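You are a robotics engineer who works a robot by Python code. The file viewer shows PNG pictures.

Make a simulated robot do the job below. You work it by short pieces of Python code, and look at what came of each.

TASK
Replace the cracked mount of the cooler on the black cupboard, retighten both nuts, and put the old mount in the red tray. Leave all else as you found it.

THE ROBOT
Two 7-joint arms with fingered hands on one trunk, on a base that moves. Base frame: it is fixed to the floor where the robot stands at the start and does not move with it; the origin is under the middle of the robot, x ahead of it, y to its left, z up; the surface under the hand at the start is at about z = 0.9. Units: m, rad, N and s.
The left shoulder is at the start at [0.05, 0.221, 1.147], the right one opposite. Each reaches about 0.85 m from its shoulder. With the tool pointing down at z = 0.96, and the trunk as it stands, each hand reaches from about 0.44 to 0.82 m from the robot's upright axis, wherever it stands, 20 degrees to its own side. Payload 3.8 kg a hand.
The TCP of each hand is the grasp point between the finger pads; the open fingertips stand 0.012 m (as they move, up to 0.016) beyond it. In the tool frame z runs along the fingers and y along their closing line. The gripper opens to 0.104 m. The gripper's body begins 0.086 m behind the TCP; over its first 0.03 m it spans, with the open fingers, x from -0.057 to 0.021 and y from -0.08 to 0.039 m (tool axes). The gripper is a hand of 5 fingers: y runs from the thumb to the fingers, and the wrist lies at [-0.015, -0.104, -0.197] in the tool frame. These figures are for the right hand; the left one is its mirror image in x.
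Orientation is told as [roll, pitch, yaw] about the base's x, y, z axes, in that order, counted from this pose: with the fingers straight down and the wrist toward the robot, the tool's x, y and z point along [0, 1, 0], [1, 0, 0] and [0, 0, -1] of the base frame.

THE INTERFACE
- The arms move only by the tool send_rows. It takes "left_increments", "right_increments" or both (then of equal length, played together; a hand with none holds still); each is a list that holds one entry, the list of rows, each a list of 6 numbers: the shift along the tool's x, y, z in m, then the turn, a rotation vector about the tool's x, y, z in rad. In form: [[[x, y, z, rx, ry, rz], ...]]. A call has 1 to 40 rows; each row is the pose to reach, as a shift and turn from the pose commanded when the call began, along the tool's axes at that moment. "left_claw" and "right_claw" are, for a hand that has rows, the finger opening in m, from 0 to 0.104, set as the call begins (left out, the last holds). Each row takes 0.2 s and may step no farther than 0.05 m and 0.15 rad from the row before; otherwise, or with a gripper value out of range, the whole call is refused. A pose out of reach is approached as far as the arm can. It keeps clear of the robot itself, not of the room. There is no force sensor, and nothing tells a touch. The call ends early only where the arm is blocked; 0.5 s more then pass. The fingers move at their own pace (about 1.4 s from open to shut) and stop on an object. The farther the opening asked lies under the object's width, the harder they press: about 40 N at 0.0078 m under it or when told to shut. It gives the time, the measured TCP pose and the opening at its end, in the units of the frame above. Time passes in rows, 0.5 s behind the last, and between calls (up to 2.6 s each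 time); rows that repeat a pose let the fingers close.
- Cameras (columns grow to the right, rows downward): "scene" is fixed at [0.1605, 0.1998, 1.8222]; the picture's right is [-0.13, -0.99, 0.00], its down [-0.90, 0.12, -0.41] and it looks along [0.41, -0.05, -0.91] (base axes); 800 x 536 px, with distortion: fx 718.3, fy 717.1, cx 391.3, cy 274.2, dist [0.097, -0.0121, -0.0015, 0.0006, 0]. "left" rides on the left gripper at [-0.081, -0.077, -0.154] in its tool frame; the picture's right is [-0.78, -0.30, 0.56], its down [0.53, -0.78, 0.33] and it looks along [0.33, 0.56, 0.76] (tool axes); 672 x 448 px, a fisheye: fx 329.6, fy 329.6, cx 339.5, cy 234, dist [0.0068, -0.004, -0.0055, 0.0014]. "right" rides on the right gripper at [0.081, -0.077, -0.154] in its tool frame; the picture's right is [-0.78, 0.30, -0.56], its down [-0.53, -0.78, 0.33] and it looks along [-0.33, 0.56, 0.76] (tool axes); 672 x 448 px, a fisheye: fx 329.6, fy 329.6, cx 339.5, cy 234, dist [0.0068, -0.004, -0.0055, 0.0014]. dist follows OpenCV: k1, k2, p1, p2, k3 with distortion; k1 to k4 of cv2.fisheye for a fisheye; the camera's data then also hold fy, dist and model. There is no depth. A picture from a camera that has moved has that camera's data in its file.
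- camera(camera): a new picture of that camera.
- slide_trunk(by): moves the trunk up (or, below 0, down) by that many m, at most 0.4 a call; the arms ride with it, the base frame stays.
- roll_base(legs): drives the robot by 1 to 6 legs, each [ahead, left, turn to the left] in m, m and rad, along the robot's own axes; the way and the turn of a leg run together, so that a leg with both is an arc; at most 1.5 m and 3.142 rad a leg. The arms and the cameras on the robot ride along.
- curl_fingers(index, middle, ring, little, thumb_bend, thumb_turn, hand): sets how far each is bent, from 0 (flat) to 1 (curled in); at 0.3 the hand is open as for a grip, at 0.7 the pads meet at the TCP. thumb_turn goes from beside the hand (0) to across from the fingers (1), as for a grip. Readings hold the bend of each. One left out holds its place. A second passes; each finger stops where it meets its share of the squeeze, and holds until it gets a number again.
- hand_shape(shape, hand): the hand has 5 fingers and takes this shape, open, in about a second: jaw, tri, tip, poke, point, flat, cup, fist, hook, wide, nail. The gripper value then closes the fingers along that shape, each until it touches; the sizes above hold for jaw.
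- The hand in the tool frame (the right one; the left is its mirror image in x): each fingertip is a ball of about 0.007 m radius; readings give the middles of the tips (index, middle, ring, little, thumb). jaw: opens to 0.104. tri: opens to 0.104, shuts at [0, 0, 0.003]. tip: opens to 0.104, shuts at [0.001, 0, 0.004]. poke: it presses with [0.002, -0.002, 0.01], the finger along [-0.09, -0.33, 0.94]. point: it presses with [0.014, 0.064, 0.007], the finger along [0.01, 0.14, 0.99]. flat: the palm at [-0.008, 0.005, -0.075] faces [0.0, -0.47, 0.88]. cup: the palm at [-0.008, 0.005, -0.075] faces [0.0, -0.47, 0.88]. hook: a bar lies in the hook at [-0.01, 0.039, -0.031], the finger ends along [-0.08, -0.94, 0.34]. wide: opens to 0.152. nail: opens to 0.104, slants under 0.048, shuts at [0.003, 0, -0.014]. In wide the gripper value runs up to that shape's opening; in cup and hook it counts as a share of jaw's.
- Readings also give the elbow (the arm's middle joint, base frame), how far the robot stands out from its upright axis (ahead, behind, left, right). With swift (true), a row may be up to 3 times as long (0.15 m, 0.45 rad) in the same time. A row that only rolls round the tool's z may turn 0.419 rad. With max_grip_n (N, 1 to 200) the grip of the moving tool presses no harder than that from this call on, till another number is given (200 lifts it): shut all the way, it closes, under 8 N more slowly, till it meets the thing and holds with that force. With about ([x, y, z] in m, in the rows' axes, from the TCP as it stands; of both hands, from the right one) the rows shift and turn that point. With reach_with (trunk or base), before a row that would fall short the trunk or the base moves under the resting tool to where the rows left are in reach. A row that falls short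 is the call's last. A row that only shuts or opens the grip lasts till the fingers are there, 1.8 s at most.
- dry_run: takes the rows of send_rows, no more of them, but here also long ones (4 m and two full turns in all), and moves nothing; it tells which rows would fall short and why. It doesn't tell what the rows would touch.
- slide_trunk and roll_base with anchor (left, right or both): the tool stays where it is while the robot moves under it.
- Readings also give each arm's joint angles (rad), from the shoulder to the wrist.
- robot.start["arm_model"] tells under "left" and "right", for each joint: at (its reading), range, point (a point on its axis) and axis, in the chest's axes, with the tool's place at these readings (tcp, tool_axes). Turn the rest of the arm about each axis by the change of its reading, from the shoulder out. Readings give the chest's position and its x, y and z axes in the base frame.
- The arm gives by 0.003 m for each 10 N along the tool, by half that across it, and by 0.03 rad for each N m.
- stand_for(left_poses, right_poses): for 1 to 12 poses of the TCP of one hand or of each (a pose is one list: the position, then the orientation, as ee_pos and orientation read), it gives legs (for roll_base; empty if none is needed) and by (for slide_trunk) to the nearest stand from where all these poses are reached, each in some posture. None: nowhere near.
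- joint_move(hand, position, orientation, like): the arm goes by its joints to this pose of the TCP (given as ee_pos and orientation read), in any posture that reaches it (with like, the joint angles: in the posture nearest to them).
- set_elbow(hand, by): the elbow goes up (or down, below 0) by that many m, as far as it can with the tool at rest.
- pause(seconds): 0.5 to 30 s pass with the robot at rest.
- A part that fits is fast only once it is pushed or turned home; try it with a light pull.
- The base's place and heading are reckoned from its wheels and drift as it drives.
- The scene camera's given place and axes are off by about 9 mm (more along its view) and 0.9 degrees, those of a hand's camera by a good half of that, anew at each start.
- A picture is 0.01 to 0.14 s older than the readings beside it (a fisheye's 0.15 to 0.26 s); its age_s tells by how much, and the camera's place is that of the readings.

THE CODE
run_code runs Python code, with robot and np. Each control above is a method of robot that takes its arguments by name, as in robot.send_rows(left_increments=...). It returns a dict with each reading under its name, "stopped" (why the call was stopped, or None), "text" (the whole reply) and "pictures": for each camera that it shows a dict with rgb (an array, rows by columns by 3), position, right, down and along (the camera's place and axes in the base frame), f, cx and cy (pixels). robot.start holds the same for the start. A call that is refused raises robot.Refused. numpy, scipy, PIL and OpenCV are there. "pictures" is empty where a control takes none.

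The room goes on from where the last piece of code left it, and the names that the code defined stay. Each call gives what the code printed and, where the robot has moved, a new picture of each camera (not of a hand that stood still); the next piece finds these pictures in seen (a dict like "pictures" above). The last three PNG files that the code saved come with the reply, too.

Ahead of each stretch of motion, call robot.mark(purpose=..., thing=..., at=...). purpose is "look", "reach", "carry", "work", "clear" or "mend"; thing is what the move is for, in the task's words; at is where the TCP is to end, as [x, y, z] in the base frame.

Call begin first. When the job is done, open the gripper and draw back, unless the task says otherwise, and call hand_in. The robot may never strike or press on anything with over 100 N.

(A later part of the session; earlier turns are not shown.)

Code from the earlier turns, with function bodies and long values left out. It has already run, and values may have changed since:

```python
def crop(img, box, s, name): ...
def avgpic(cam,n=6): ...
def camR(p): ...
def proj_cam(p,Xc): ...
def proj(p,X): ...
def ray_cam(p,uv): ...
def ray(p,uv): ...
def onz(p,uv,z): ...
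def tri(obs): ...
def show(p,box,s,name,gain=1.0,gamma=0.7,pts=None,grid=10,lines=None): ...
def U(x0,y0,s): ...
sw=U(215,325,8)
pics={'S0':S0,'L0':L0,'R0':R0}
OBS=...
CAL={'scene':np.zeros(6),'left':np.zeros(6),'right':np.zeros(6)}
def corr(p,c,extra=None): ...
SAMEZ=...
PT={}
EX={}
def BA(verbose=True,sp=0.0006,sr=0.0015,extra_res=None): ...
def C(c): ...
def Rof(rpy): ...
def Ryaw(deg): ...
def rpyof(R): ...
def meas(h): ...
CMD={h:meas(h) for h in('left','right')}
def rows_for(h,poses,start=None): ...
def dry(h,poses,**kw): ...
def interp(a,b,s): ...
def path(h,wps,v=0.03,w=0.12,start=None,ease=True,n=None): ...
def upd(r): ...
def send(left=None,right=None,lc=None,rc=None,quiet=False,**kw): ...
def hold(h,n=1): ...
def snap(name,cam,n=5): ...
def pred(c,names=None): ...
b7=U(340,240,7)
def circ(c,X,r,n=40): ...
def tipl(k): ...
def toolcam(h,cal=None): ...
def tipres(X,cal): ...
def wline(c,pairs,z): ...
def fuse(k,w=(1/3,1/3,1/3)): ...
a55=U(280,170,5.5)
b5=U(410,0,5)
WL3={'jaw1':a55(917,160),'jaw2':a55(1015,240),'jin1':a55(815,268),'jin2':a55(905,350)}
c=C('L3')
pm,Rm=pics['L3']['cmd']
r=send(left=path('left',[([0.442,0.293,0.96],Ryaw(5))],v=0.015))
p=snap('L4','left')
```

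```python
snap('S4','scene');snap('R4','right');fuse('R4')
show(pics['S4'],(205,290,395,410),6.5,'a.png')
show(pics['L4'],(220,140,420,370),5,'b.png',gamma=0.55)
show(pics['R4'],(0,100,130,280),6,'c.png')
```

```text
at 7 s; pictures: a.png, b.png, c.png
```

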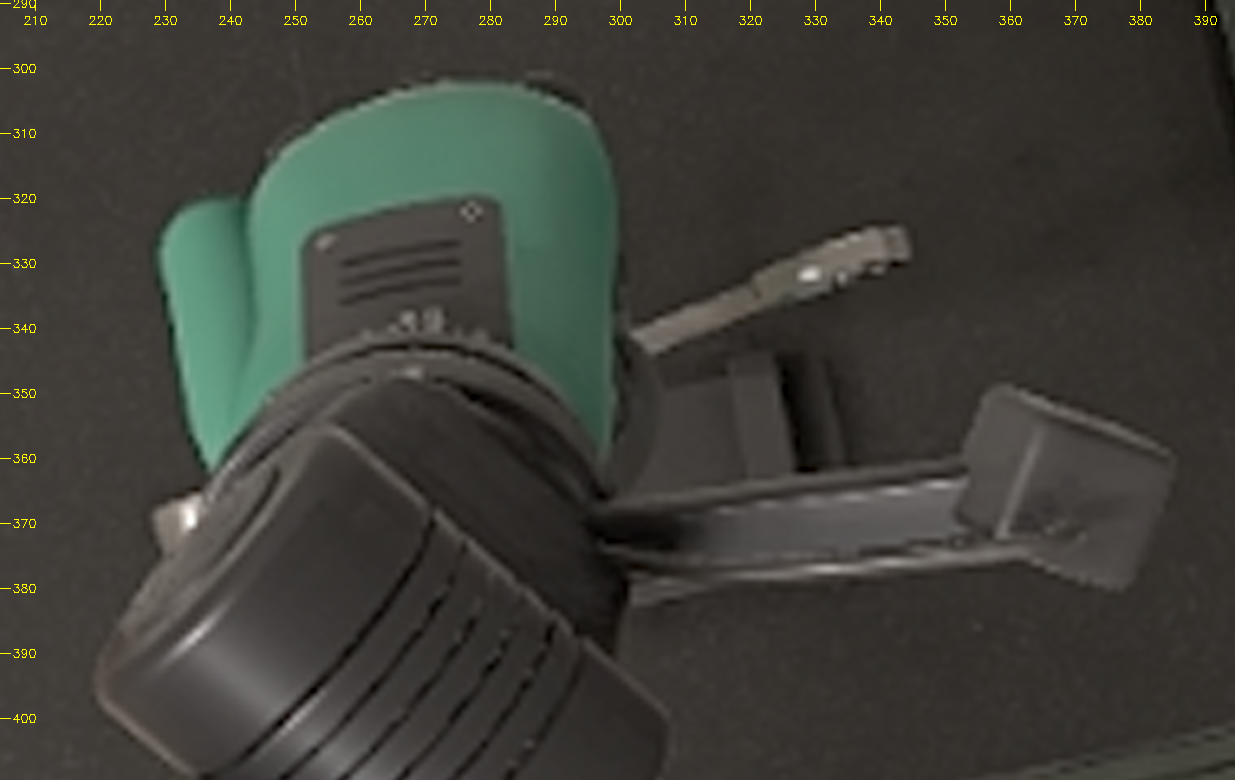

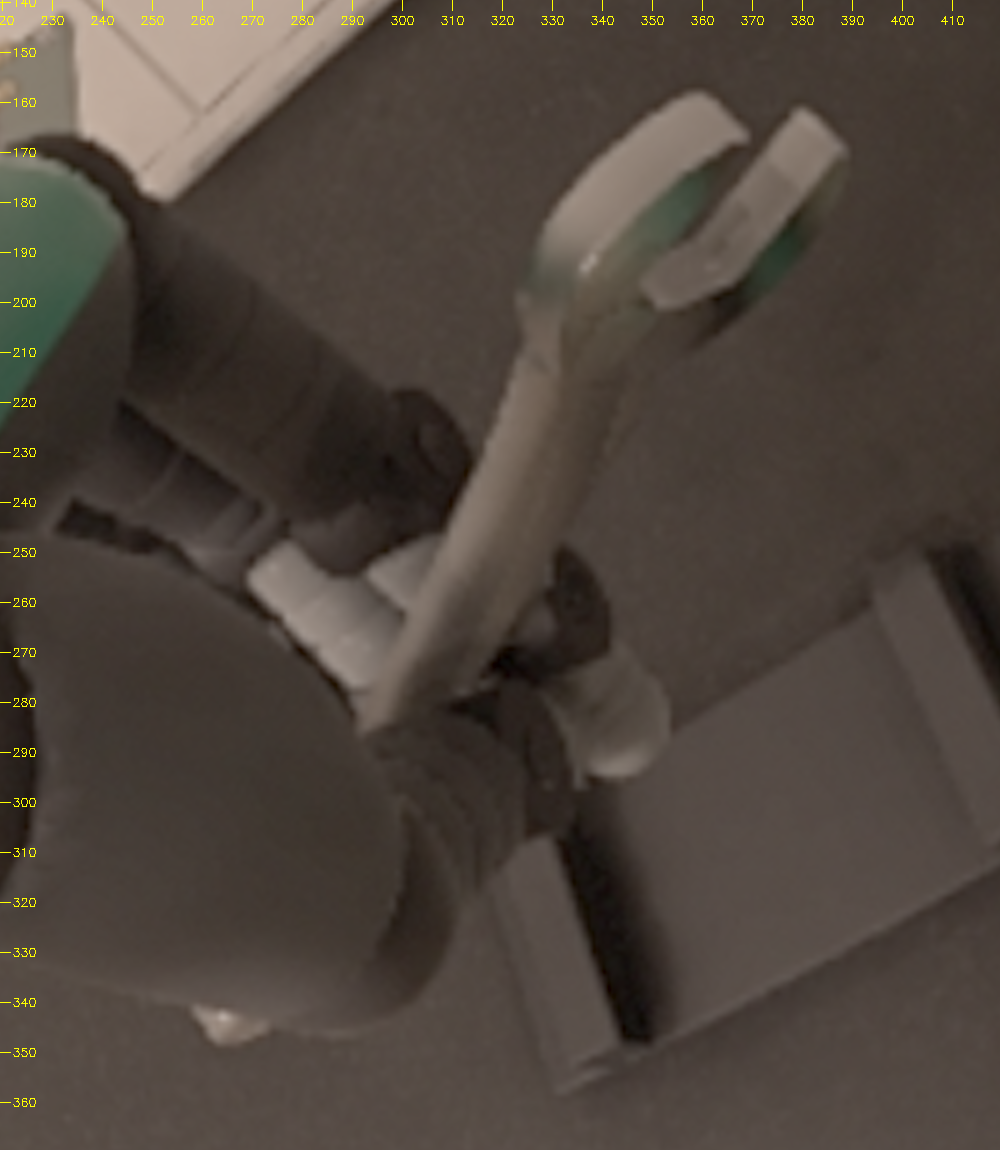

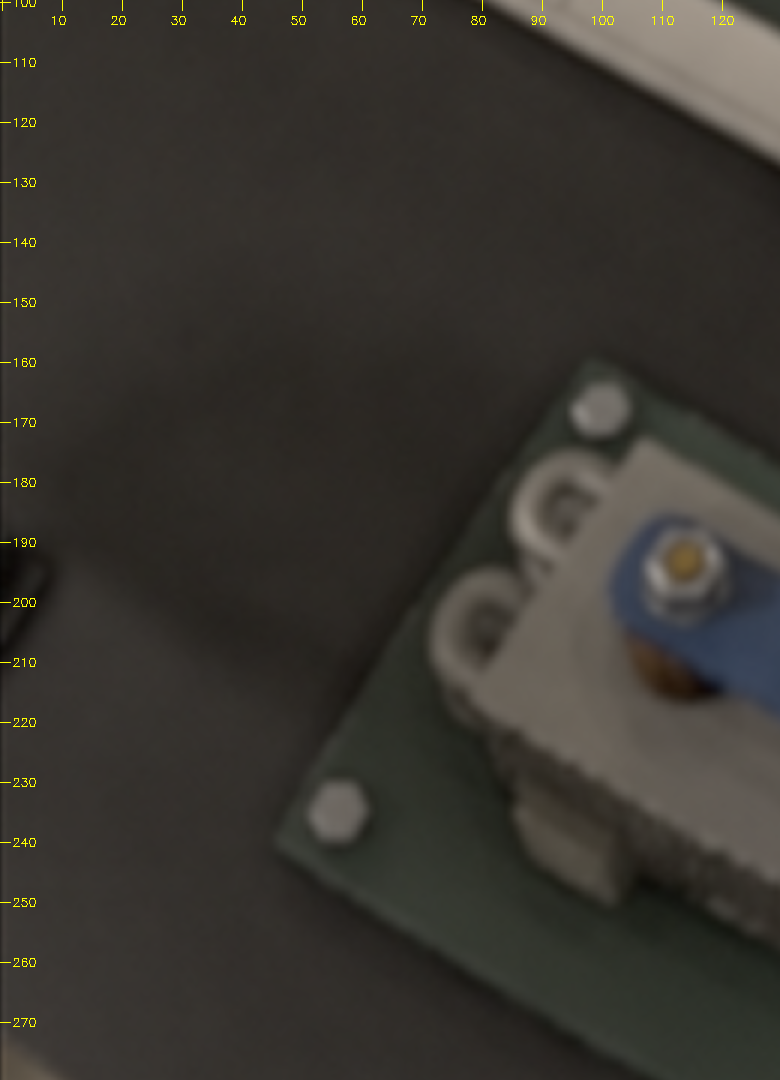

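```python
l5=U(220,140,5);s65=U(205,290,6.5)
cS=corr(pics['S4'],CAL['scene']);cL=corr(pics['L4'],CAL['left'],EX['L3']*0.7)
pm,Rm=CMD['left']
for nm,a,b in[('tipmid',l5(775,122),s65(897,243)),('tip up',l5(725,115),s65(887,243)),('tip lo',l5(824,130),s65(906,243)),('neck up',l5(540,312),s65(755,295)),('ringend',l5(218,1035),s65(160,530)),('ring top',l5(226,1018),s65(190,516))]:
    X,res=tri([(cL,a),(cS,b)]);print(nm,np.round(X,4),np.round((X-pm)@Rm,4),res)
```

```text
tipmid [0.4499 0.2268 1.0244] [-0.0666  0.0021 -0.0644] [array([-1.4,  1.9]), array([ 0.6, -0.4])]
tip up [0.4482 0.2285 1.0298] [-0.0648  0.0005 -0.0698] [array([-1.3,  1.8]), array([ 0.6, -0.4])]
tip lo [0.452  0.2252 1.0183] [-0.0684  0.004  -0.0583] [array([-1.7,  2.1]), array([ 0.8, -0.4])]
neck up [0.4456 0.2515 1.0231] [-0.0416  0.     -0.0631] [array([-2.7,  7.5]), array([ 1.8, -2. ])]
ringend [0.4381 0.3766 0.9409] [0.0836 0.0034 0.0191] [array([-0.7, -2.2]), array([0. , 1.4])]
ring top [0.4386 0.37   0.9453] [0.077  0.0033 0.0147] [array([-0.7, -2.5]), array([-0. ,  1.5])]
at 7 s; pictures: none, as the robot has not moved
```

```python
ut=np.array([0.150,0.001,0.0835]);ut/=np.linalg.norm(ut)
yt=np.array([0,1,0.]);yt-=ut*(ut@yt);yt/=np.linalg.norm(yt)
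a=np.radians(5);tl=np.radians(12)
ub=np.array([-np.sin(a),np.cos(a),0]);yb=np.array([np.cos(a)*np.cos(tl),np.sin(a)*np.cos(tl),np.sin(tl)])
Rn=np.array([ub,yb,np.cross(ub,yb)]).T@np.array([ut,yt,np.cross(ut,yt)])
print(np.degrees(rpyof(Rn)))
tgt=np.array([0.446,0.300,0.9215])
ps=path('left',[([0.445,0.298,0.945],Rn),(tgt,Rn)],v=0.008,w=0.08)
print(dry('left',ps)['text'])
robot.mark(purpose='mend',thing='spanner',at=tgt.tolist())
r=send(left=ps);print(r['left_fingertips'])
p=snap('L5','left',3);show(p,(220,120,480,370),4,'a.png',gamma=0.55)
```

```text
[ 29.03228986 -11.99979339   5.34119799]
every row is in reach
left fingertips at the last pose, as now bent (base frame): [[0.448, 0.297, 0.917], [0.443, 0.311, 0.926], [0.452, 0.324, 0.94], [0.437, 0.331, 0.954], [0.448, 0.3, 0.925]]
t=10.1 left cmd [0.446  0.3    0.9215] [ 29.  -12.    5.3] err mm [0.9 0.9 0.7] deg [-0.34  0.17 -0.14] grip 0.0
[[-0.007, -0.0011, 0.0029], [0.0105, -0.0016, 0.0031], [0.0279, 0.0076, -0.0025], [0.0431, -0.0007, -0.0133], [0.0009, 0.0066, -0.0024]]
at 10 s; pictures: scene, left, a.png
```

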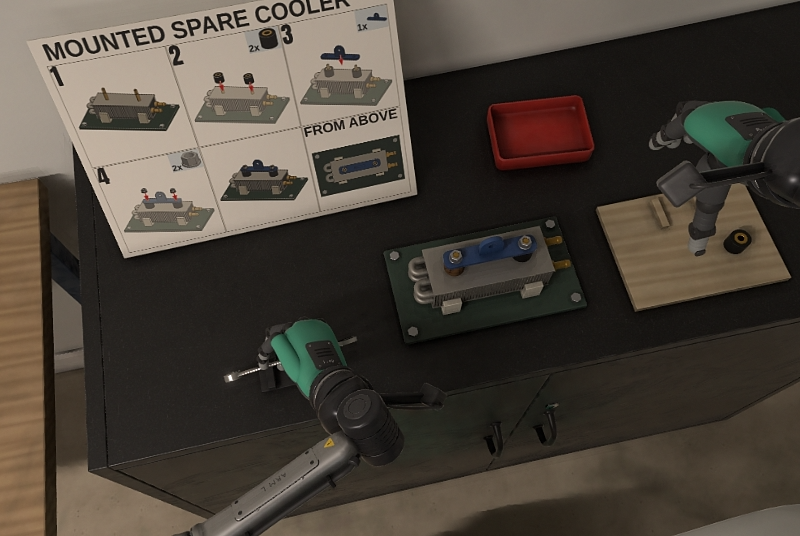

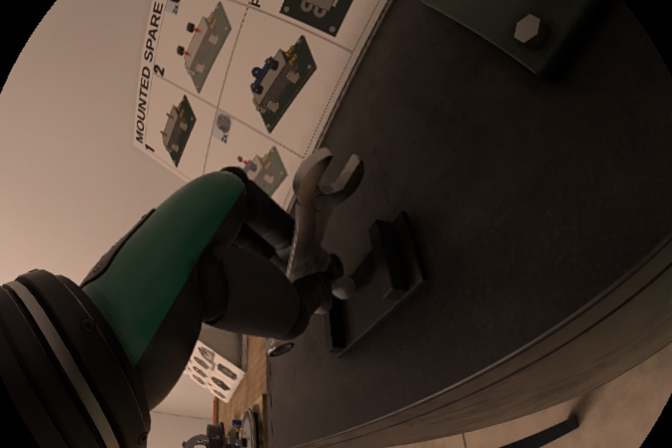

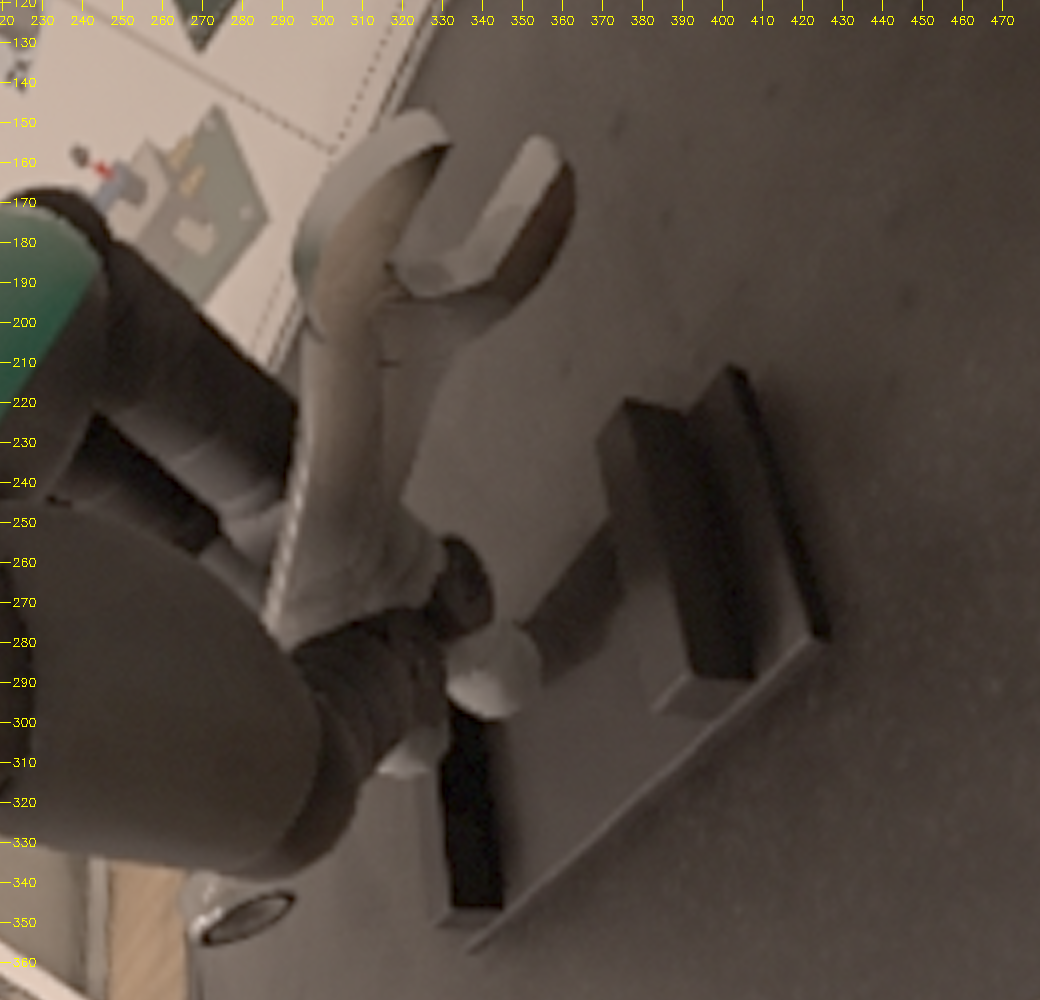

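```python
snap('S5','scene');fuse('L5')
show(pics['S5'],(205,300,395,420),6.5,'a.png')
```

```text
at 10 s; pictures: a.png
```

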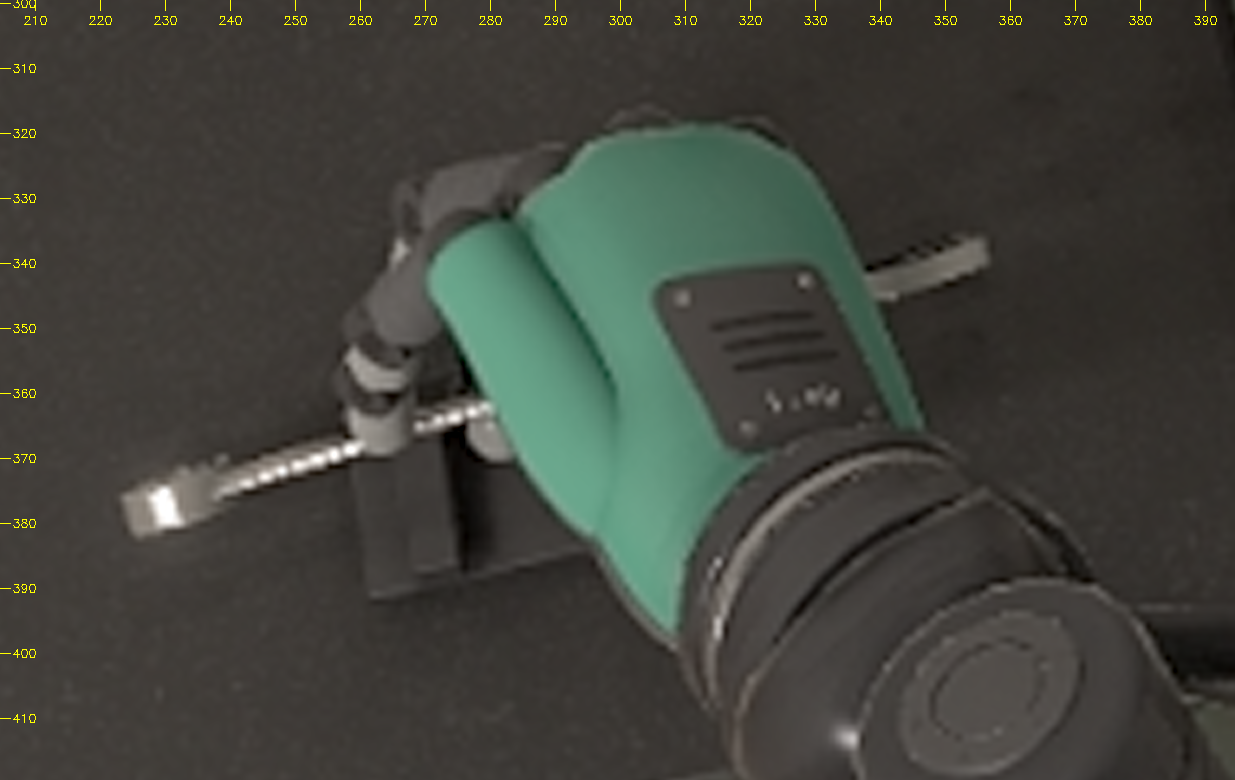

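```python
l4=U(220,120,4);s65=U(205,300,6.5)
cS=corr(pics['S5'],CAL['scene']);cL=corr(pics['L5'],CAL['left'])
pm,Rm=CMD['left']
for nm,a,b in[('tipmid',l4(492,137),s65(978,254)),('ringend',l4(205,930),s65(128,516)),('ring c',l4(238,905),s65(168,507))]:
    X,res=tri([(cL,a),(cS,b)]);print(nm,np.round(X,4),np.round((X-pm)@Rm,4),res)
print(proj(cL,PT['bar2FR']),l4(692,672),proj(cL,PT['bar2BR']),l4(624,399))
print(onz(cL,l4(692,672),0.9138),onz(cL,l4(624,399),0.9138))
# heights down the bar's front right edge
for z in(0.902,0.904,0.906): print(z,proj(cL,[PT['bar2FR'][0],PT['bar2FR'][1],z])-proj(cL,PT['bar2FR']))
print(np.array(l4(756,682))-l4(692,672))
```

```text
tipmid [0.4573 0.215  0.9574] [-0.0582  0.0107 -0.0716] [array([-0.2,  2.6]), array([ 0.5, -0.6])]
ringend [0.4314 0.3829 0.9402] [ 0.0829 -0.0028  0.0235] [array([0.2, 0.8]), array([ 0.1, -0.5])]
ring c [0.4343 0.3761 0.9355] [ 0.0743 -0.0016  0.0245] [array([0.3, 1.6]), array([ 0.2, -1. ])]
[[397.13096926 289.38008171]] (392.625, 287.625) [[379.51190014 221.37062618]] (375.625, 219.375)
[0.42987948 0.25743479 0.9138    ] [0.47406007 0.26165574 0.9138    ]
0.902 [[20.17762889  2.62513157]]
0.904 [[16.87326455  2.20343043]]
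0.906 [[13.51950265  1.77213266]]
[16.   2.5]
at 10 s; pictures: none, as the robot has not moved
```

```python
r=send(left=path('left',[([0.446,0.299,0.9185],Rn)],n=2))
r=send(left=hold('left',1),lc=0.004);print(r['left_fingertips'])
p=snap('tmp','left',3);show(p,(220,120,480,370),4,'a.png',gamma=0.55)
p=snap('tmp','scene',3);show(p,(205,300,395,420),6.5,'b.png')
```

```text
t=10.8 left cmd [0.446  0.299  0.9185] [ 29.  -12.    5.3] err mm [-1.5  1.7  1.1] deg [-0.34  0.17 -0.14] grip 0.0
t=12.3 left cmd [0.446  0.299  0.9185] [ 29.  -12.    5.3] err mm [0.4 0.7 0. ] deg [-0.34  0.17 -0.14] grip 0.0025
[[-0.0071, 0.0016, 0.0014], [0.0115, 0.0014, 0.0019], [0.0271, 0.0112, -0.0013], [0.0431, 0.0048, -0.0131], [0.0008, 0.0049, -0.0052]]
at 12 s; pictures: scene, left, a.png, b.png
```

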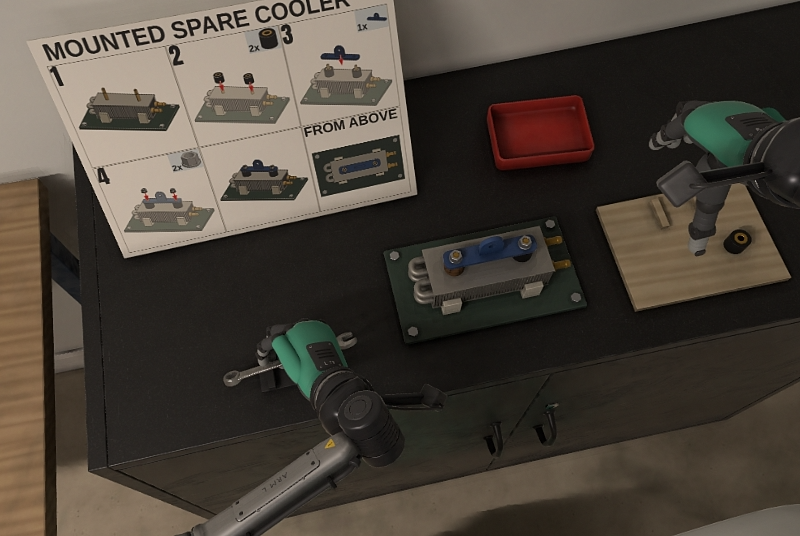

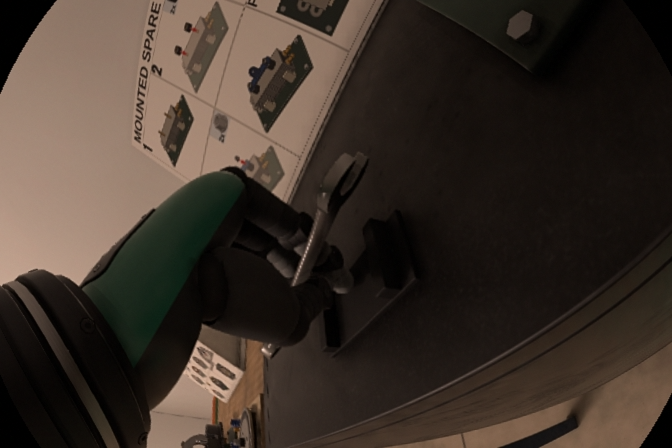

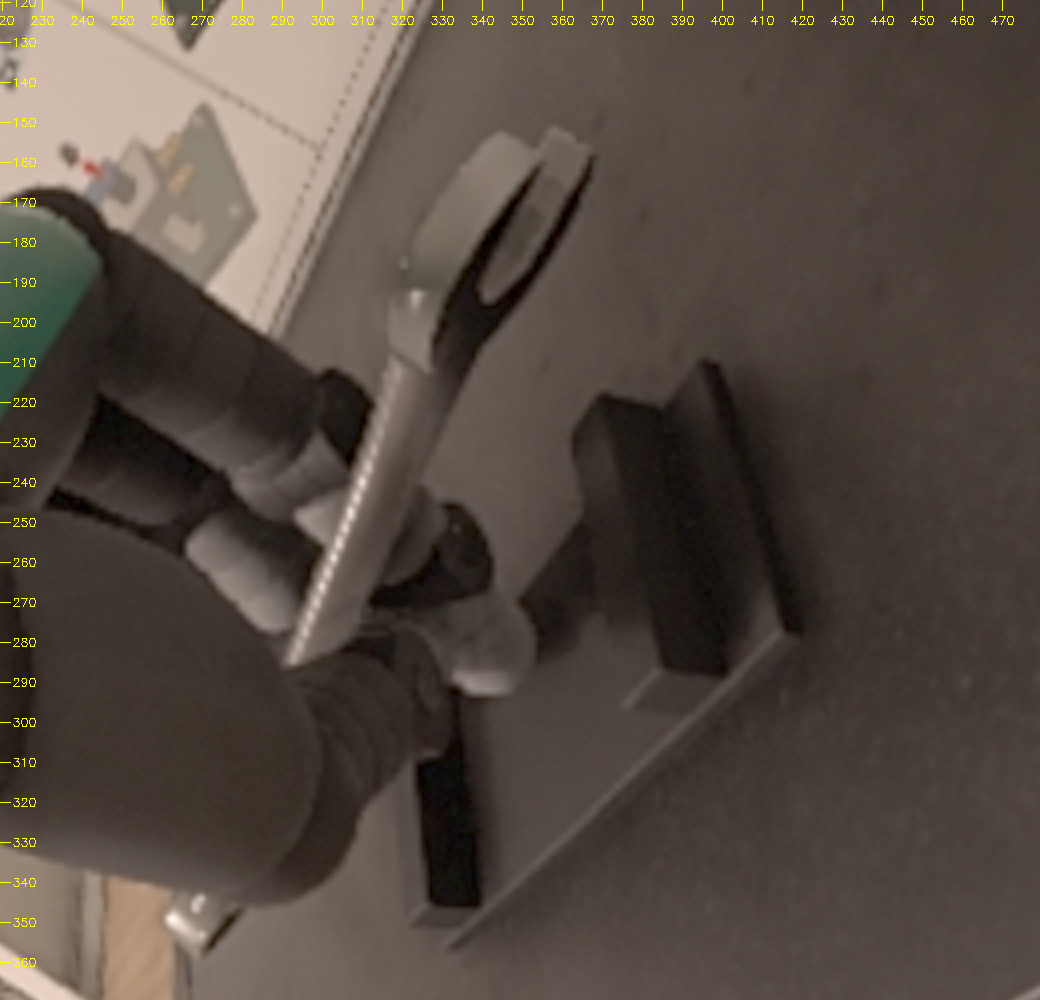

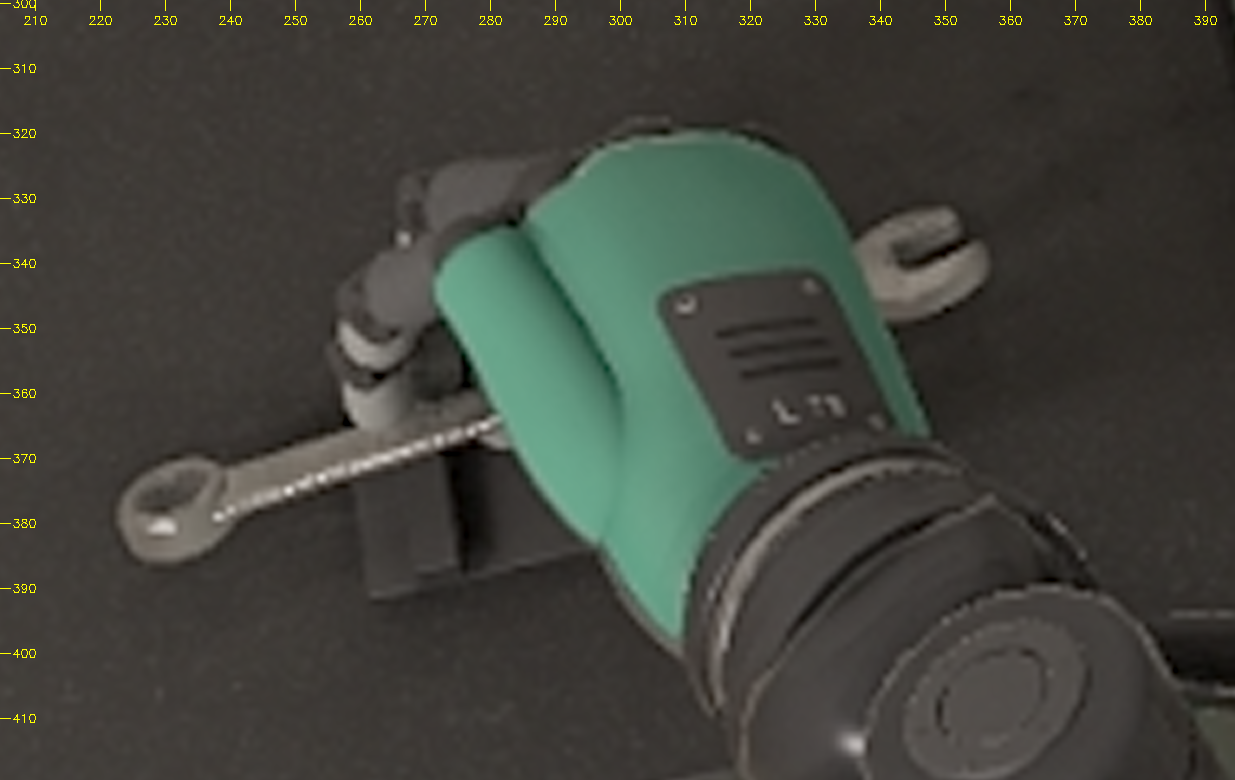

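```python
r=send(left=hold('left',1),lc=0.012);print(r['left_fingertips'])
p=snap('tmp','left',3);show(p,(220,120,480,370),4,'a.png',gamma=0.55)
p=snap('tmp','scene',3);show(p,(205,300,395,420),6.5,'b.png')
```

```text
t=13.2 left cmd [0.446  0.299  0.9185] [ 29.  -12.    5.3] err mm [-0.4  1.1  0.7] deg [-0.33  0.05 -0.14] grip 0.015
[[-0.0061, 0.014, 0.0036], [0.0112, 0.0118, 0.0045], [0.0286, 0.0136, 0.0004], [0.0426, 0.0147, -0.0114], [-0.0001, -0.0161, 0.0029]]
at 13 s; pictures: scene, left, a.png, b.png
```

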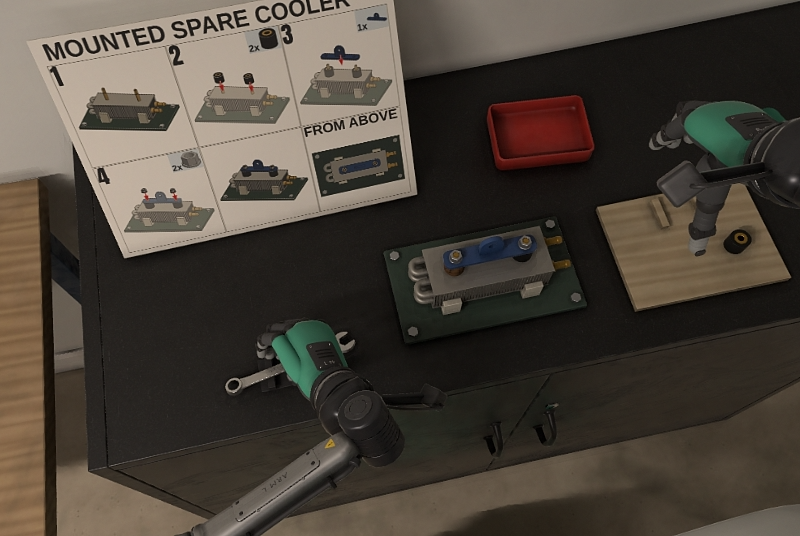

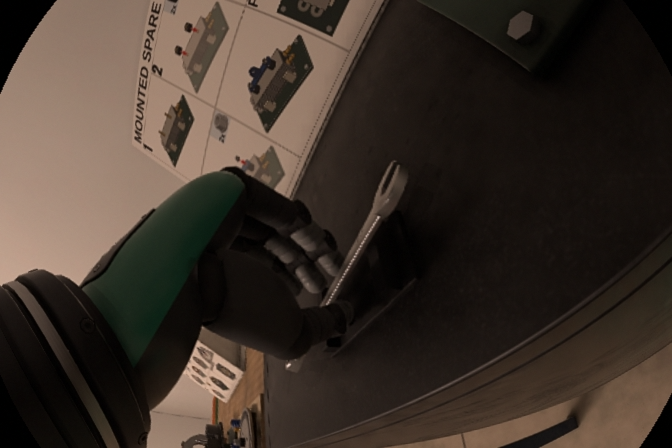

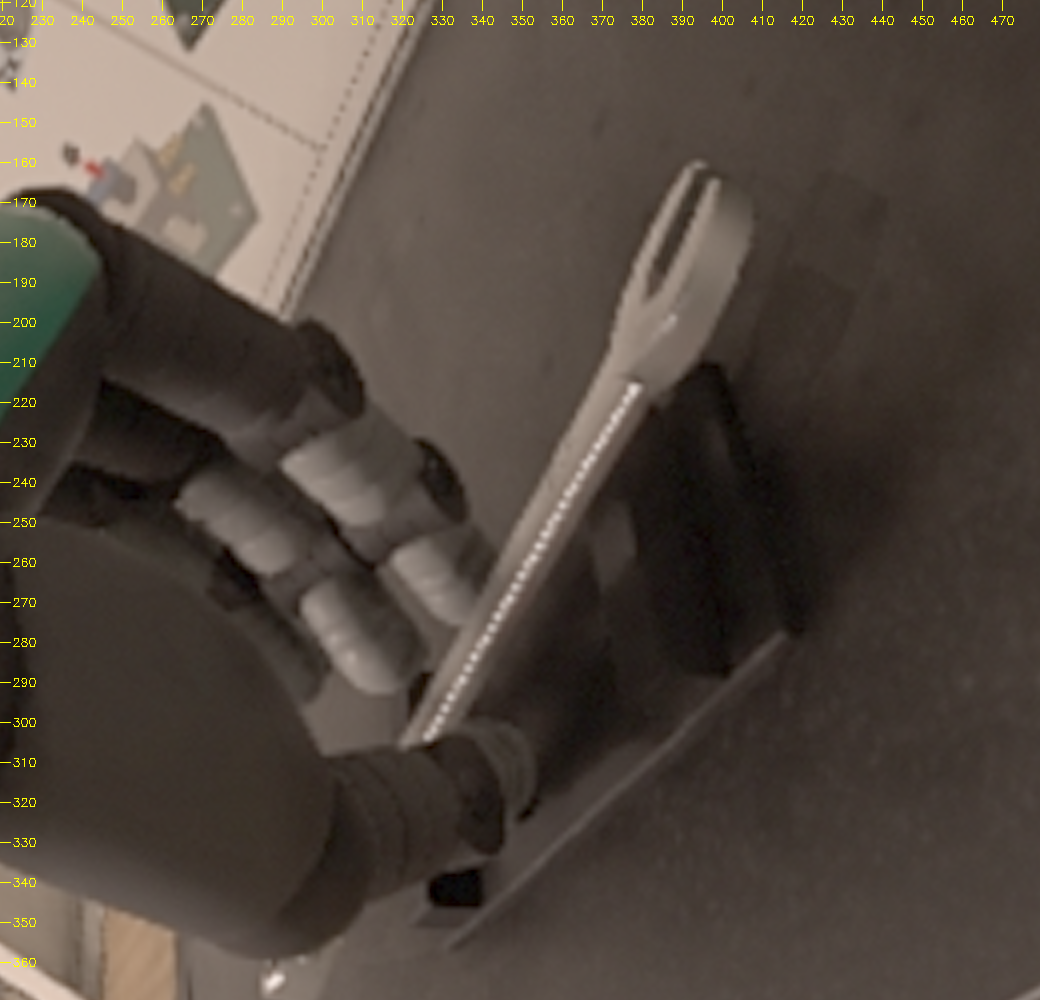

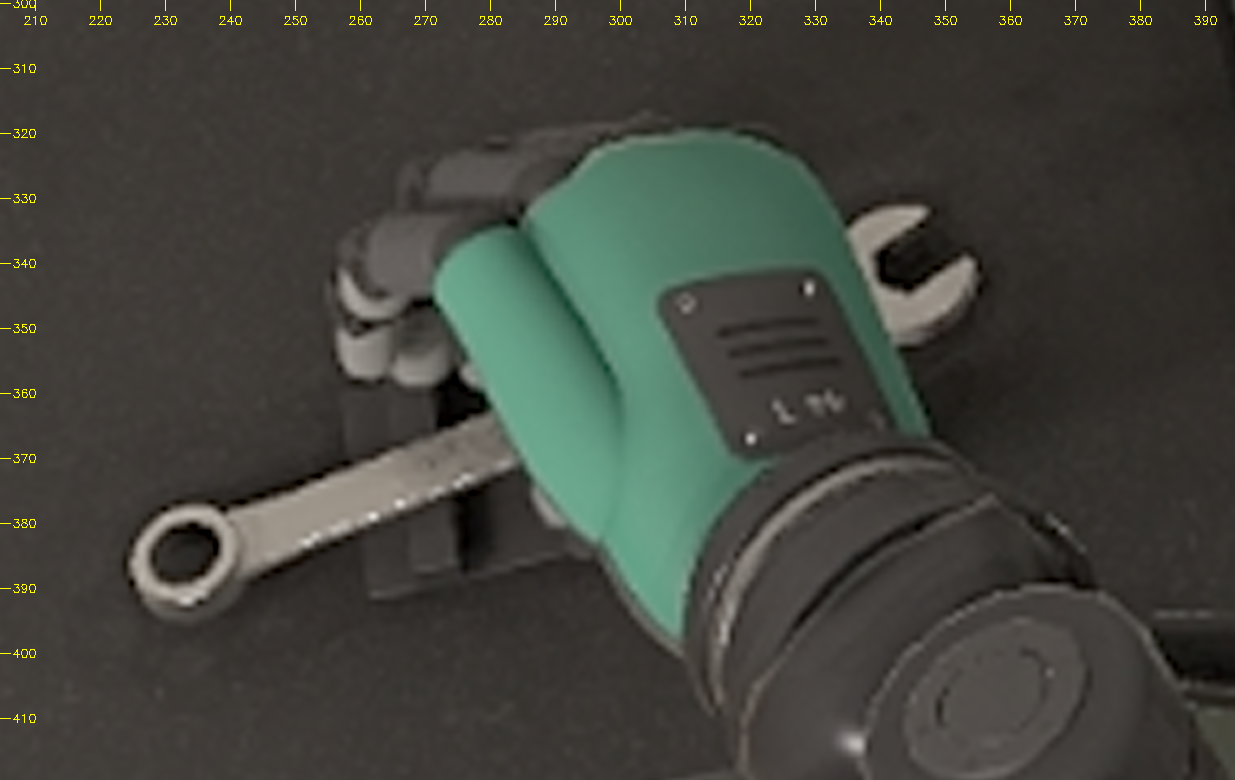

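```python
r=send(left=hold('left',1),lc=0.020)
r=send(left=hold('left',1),lc=0.034);print(r['left_fingertips'])
p=snap('L6','left',5);fuse('L6');show(p,(220,120,480,380),4,'a.png',gamma=0.55)
p=snap('S6','scene',5);show(p,(205,300,395,420),6.5,'b.png')
```

```text
t=14.0 left cmd [0.446  0.299  0.9185] [ 29.  -12.    5.3] err mm [0.3 1.3 2.2] deg [-0.33  0.05 -0.14] grip 0.0255
t=14.9 left cmd [0.446  0.299  0.9185] [ 29.  -12.    5.3] err mm [-1.3  1.5  1.2] deg [-0.34  0.22 -0.14] grip 0.0386
[[-0.0062, 0.0234, 0.0032], [0.0112, 0.0236, 0.0047], [0.0278, 0.0249, -0.001], [0.0429, 0.0268, -0.0121], [0.0003, -0.0316, 0.0035]]
at 15 s; pictures: scene, left, a.png, b.png
```

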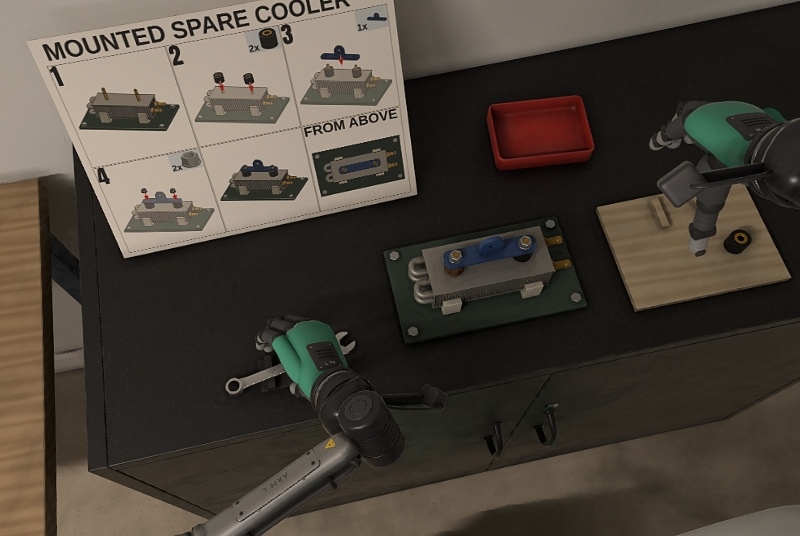

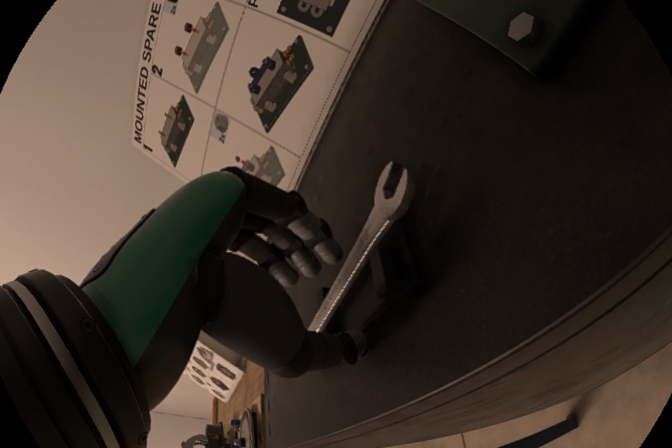

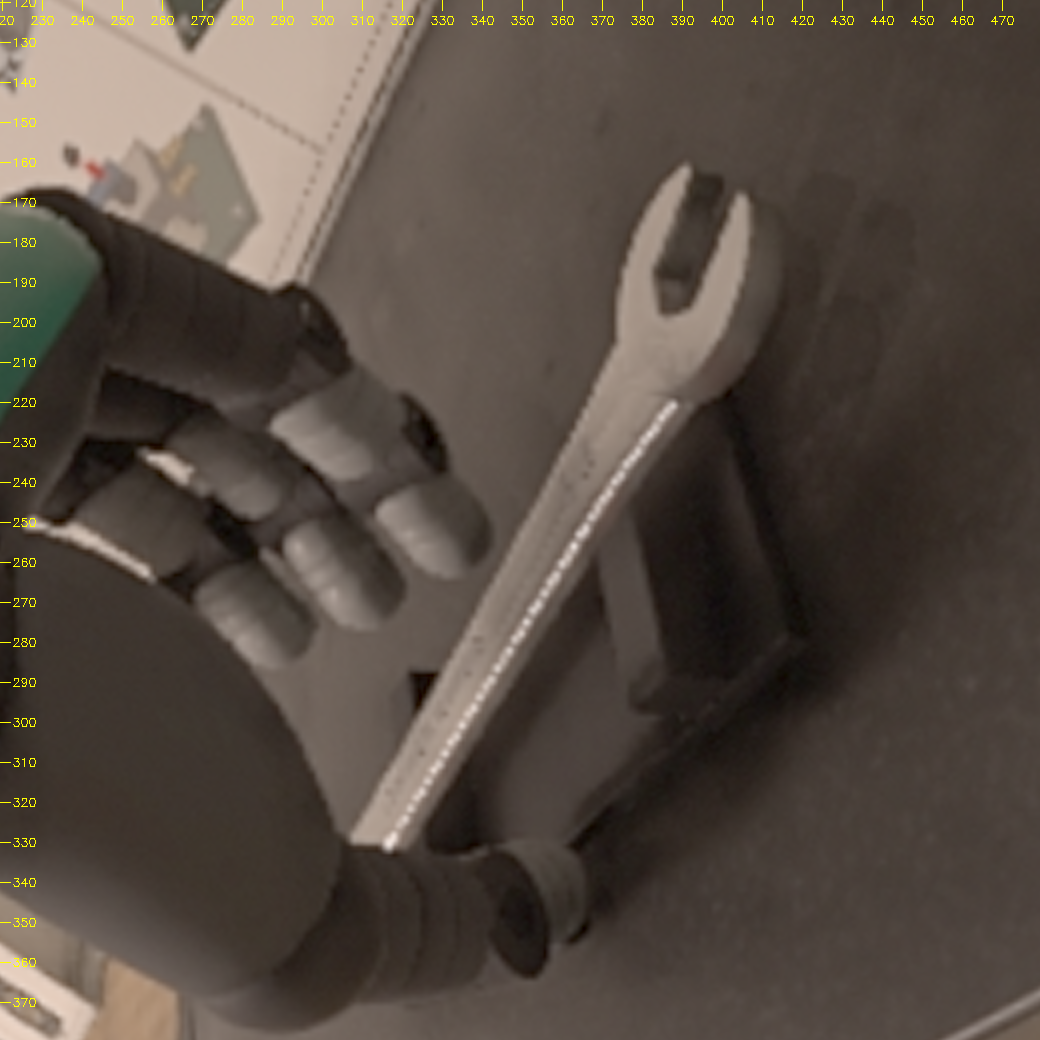

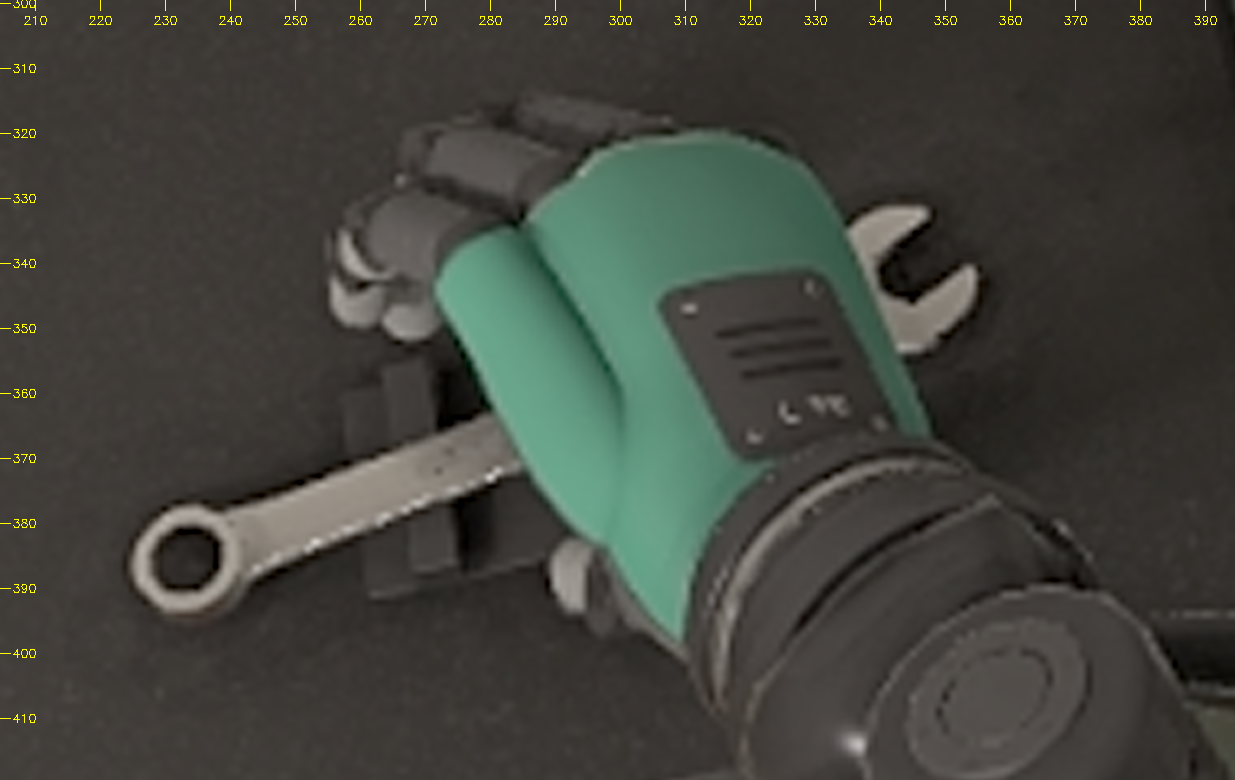

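```python
show(pics['L5'],(480,0,580,90),9,'a.png',pts=pred('L5'),gamma=0.55)
show(pics['L5'],(310,200,440,365),6,'b.png',pts=pred('L5'),gamma=0.45)
show(pics['L6'],(300,150,430,345),6,'c.png',pts=pred('L6'),gamma=0.55)
```

```text
at 15 s; pictures: a.png, b.png, c.png
```

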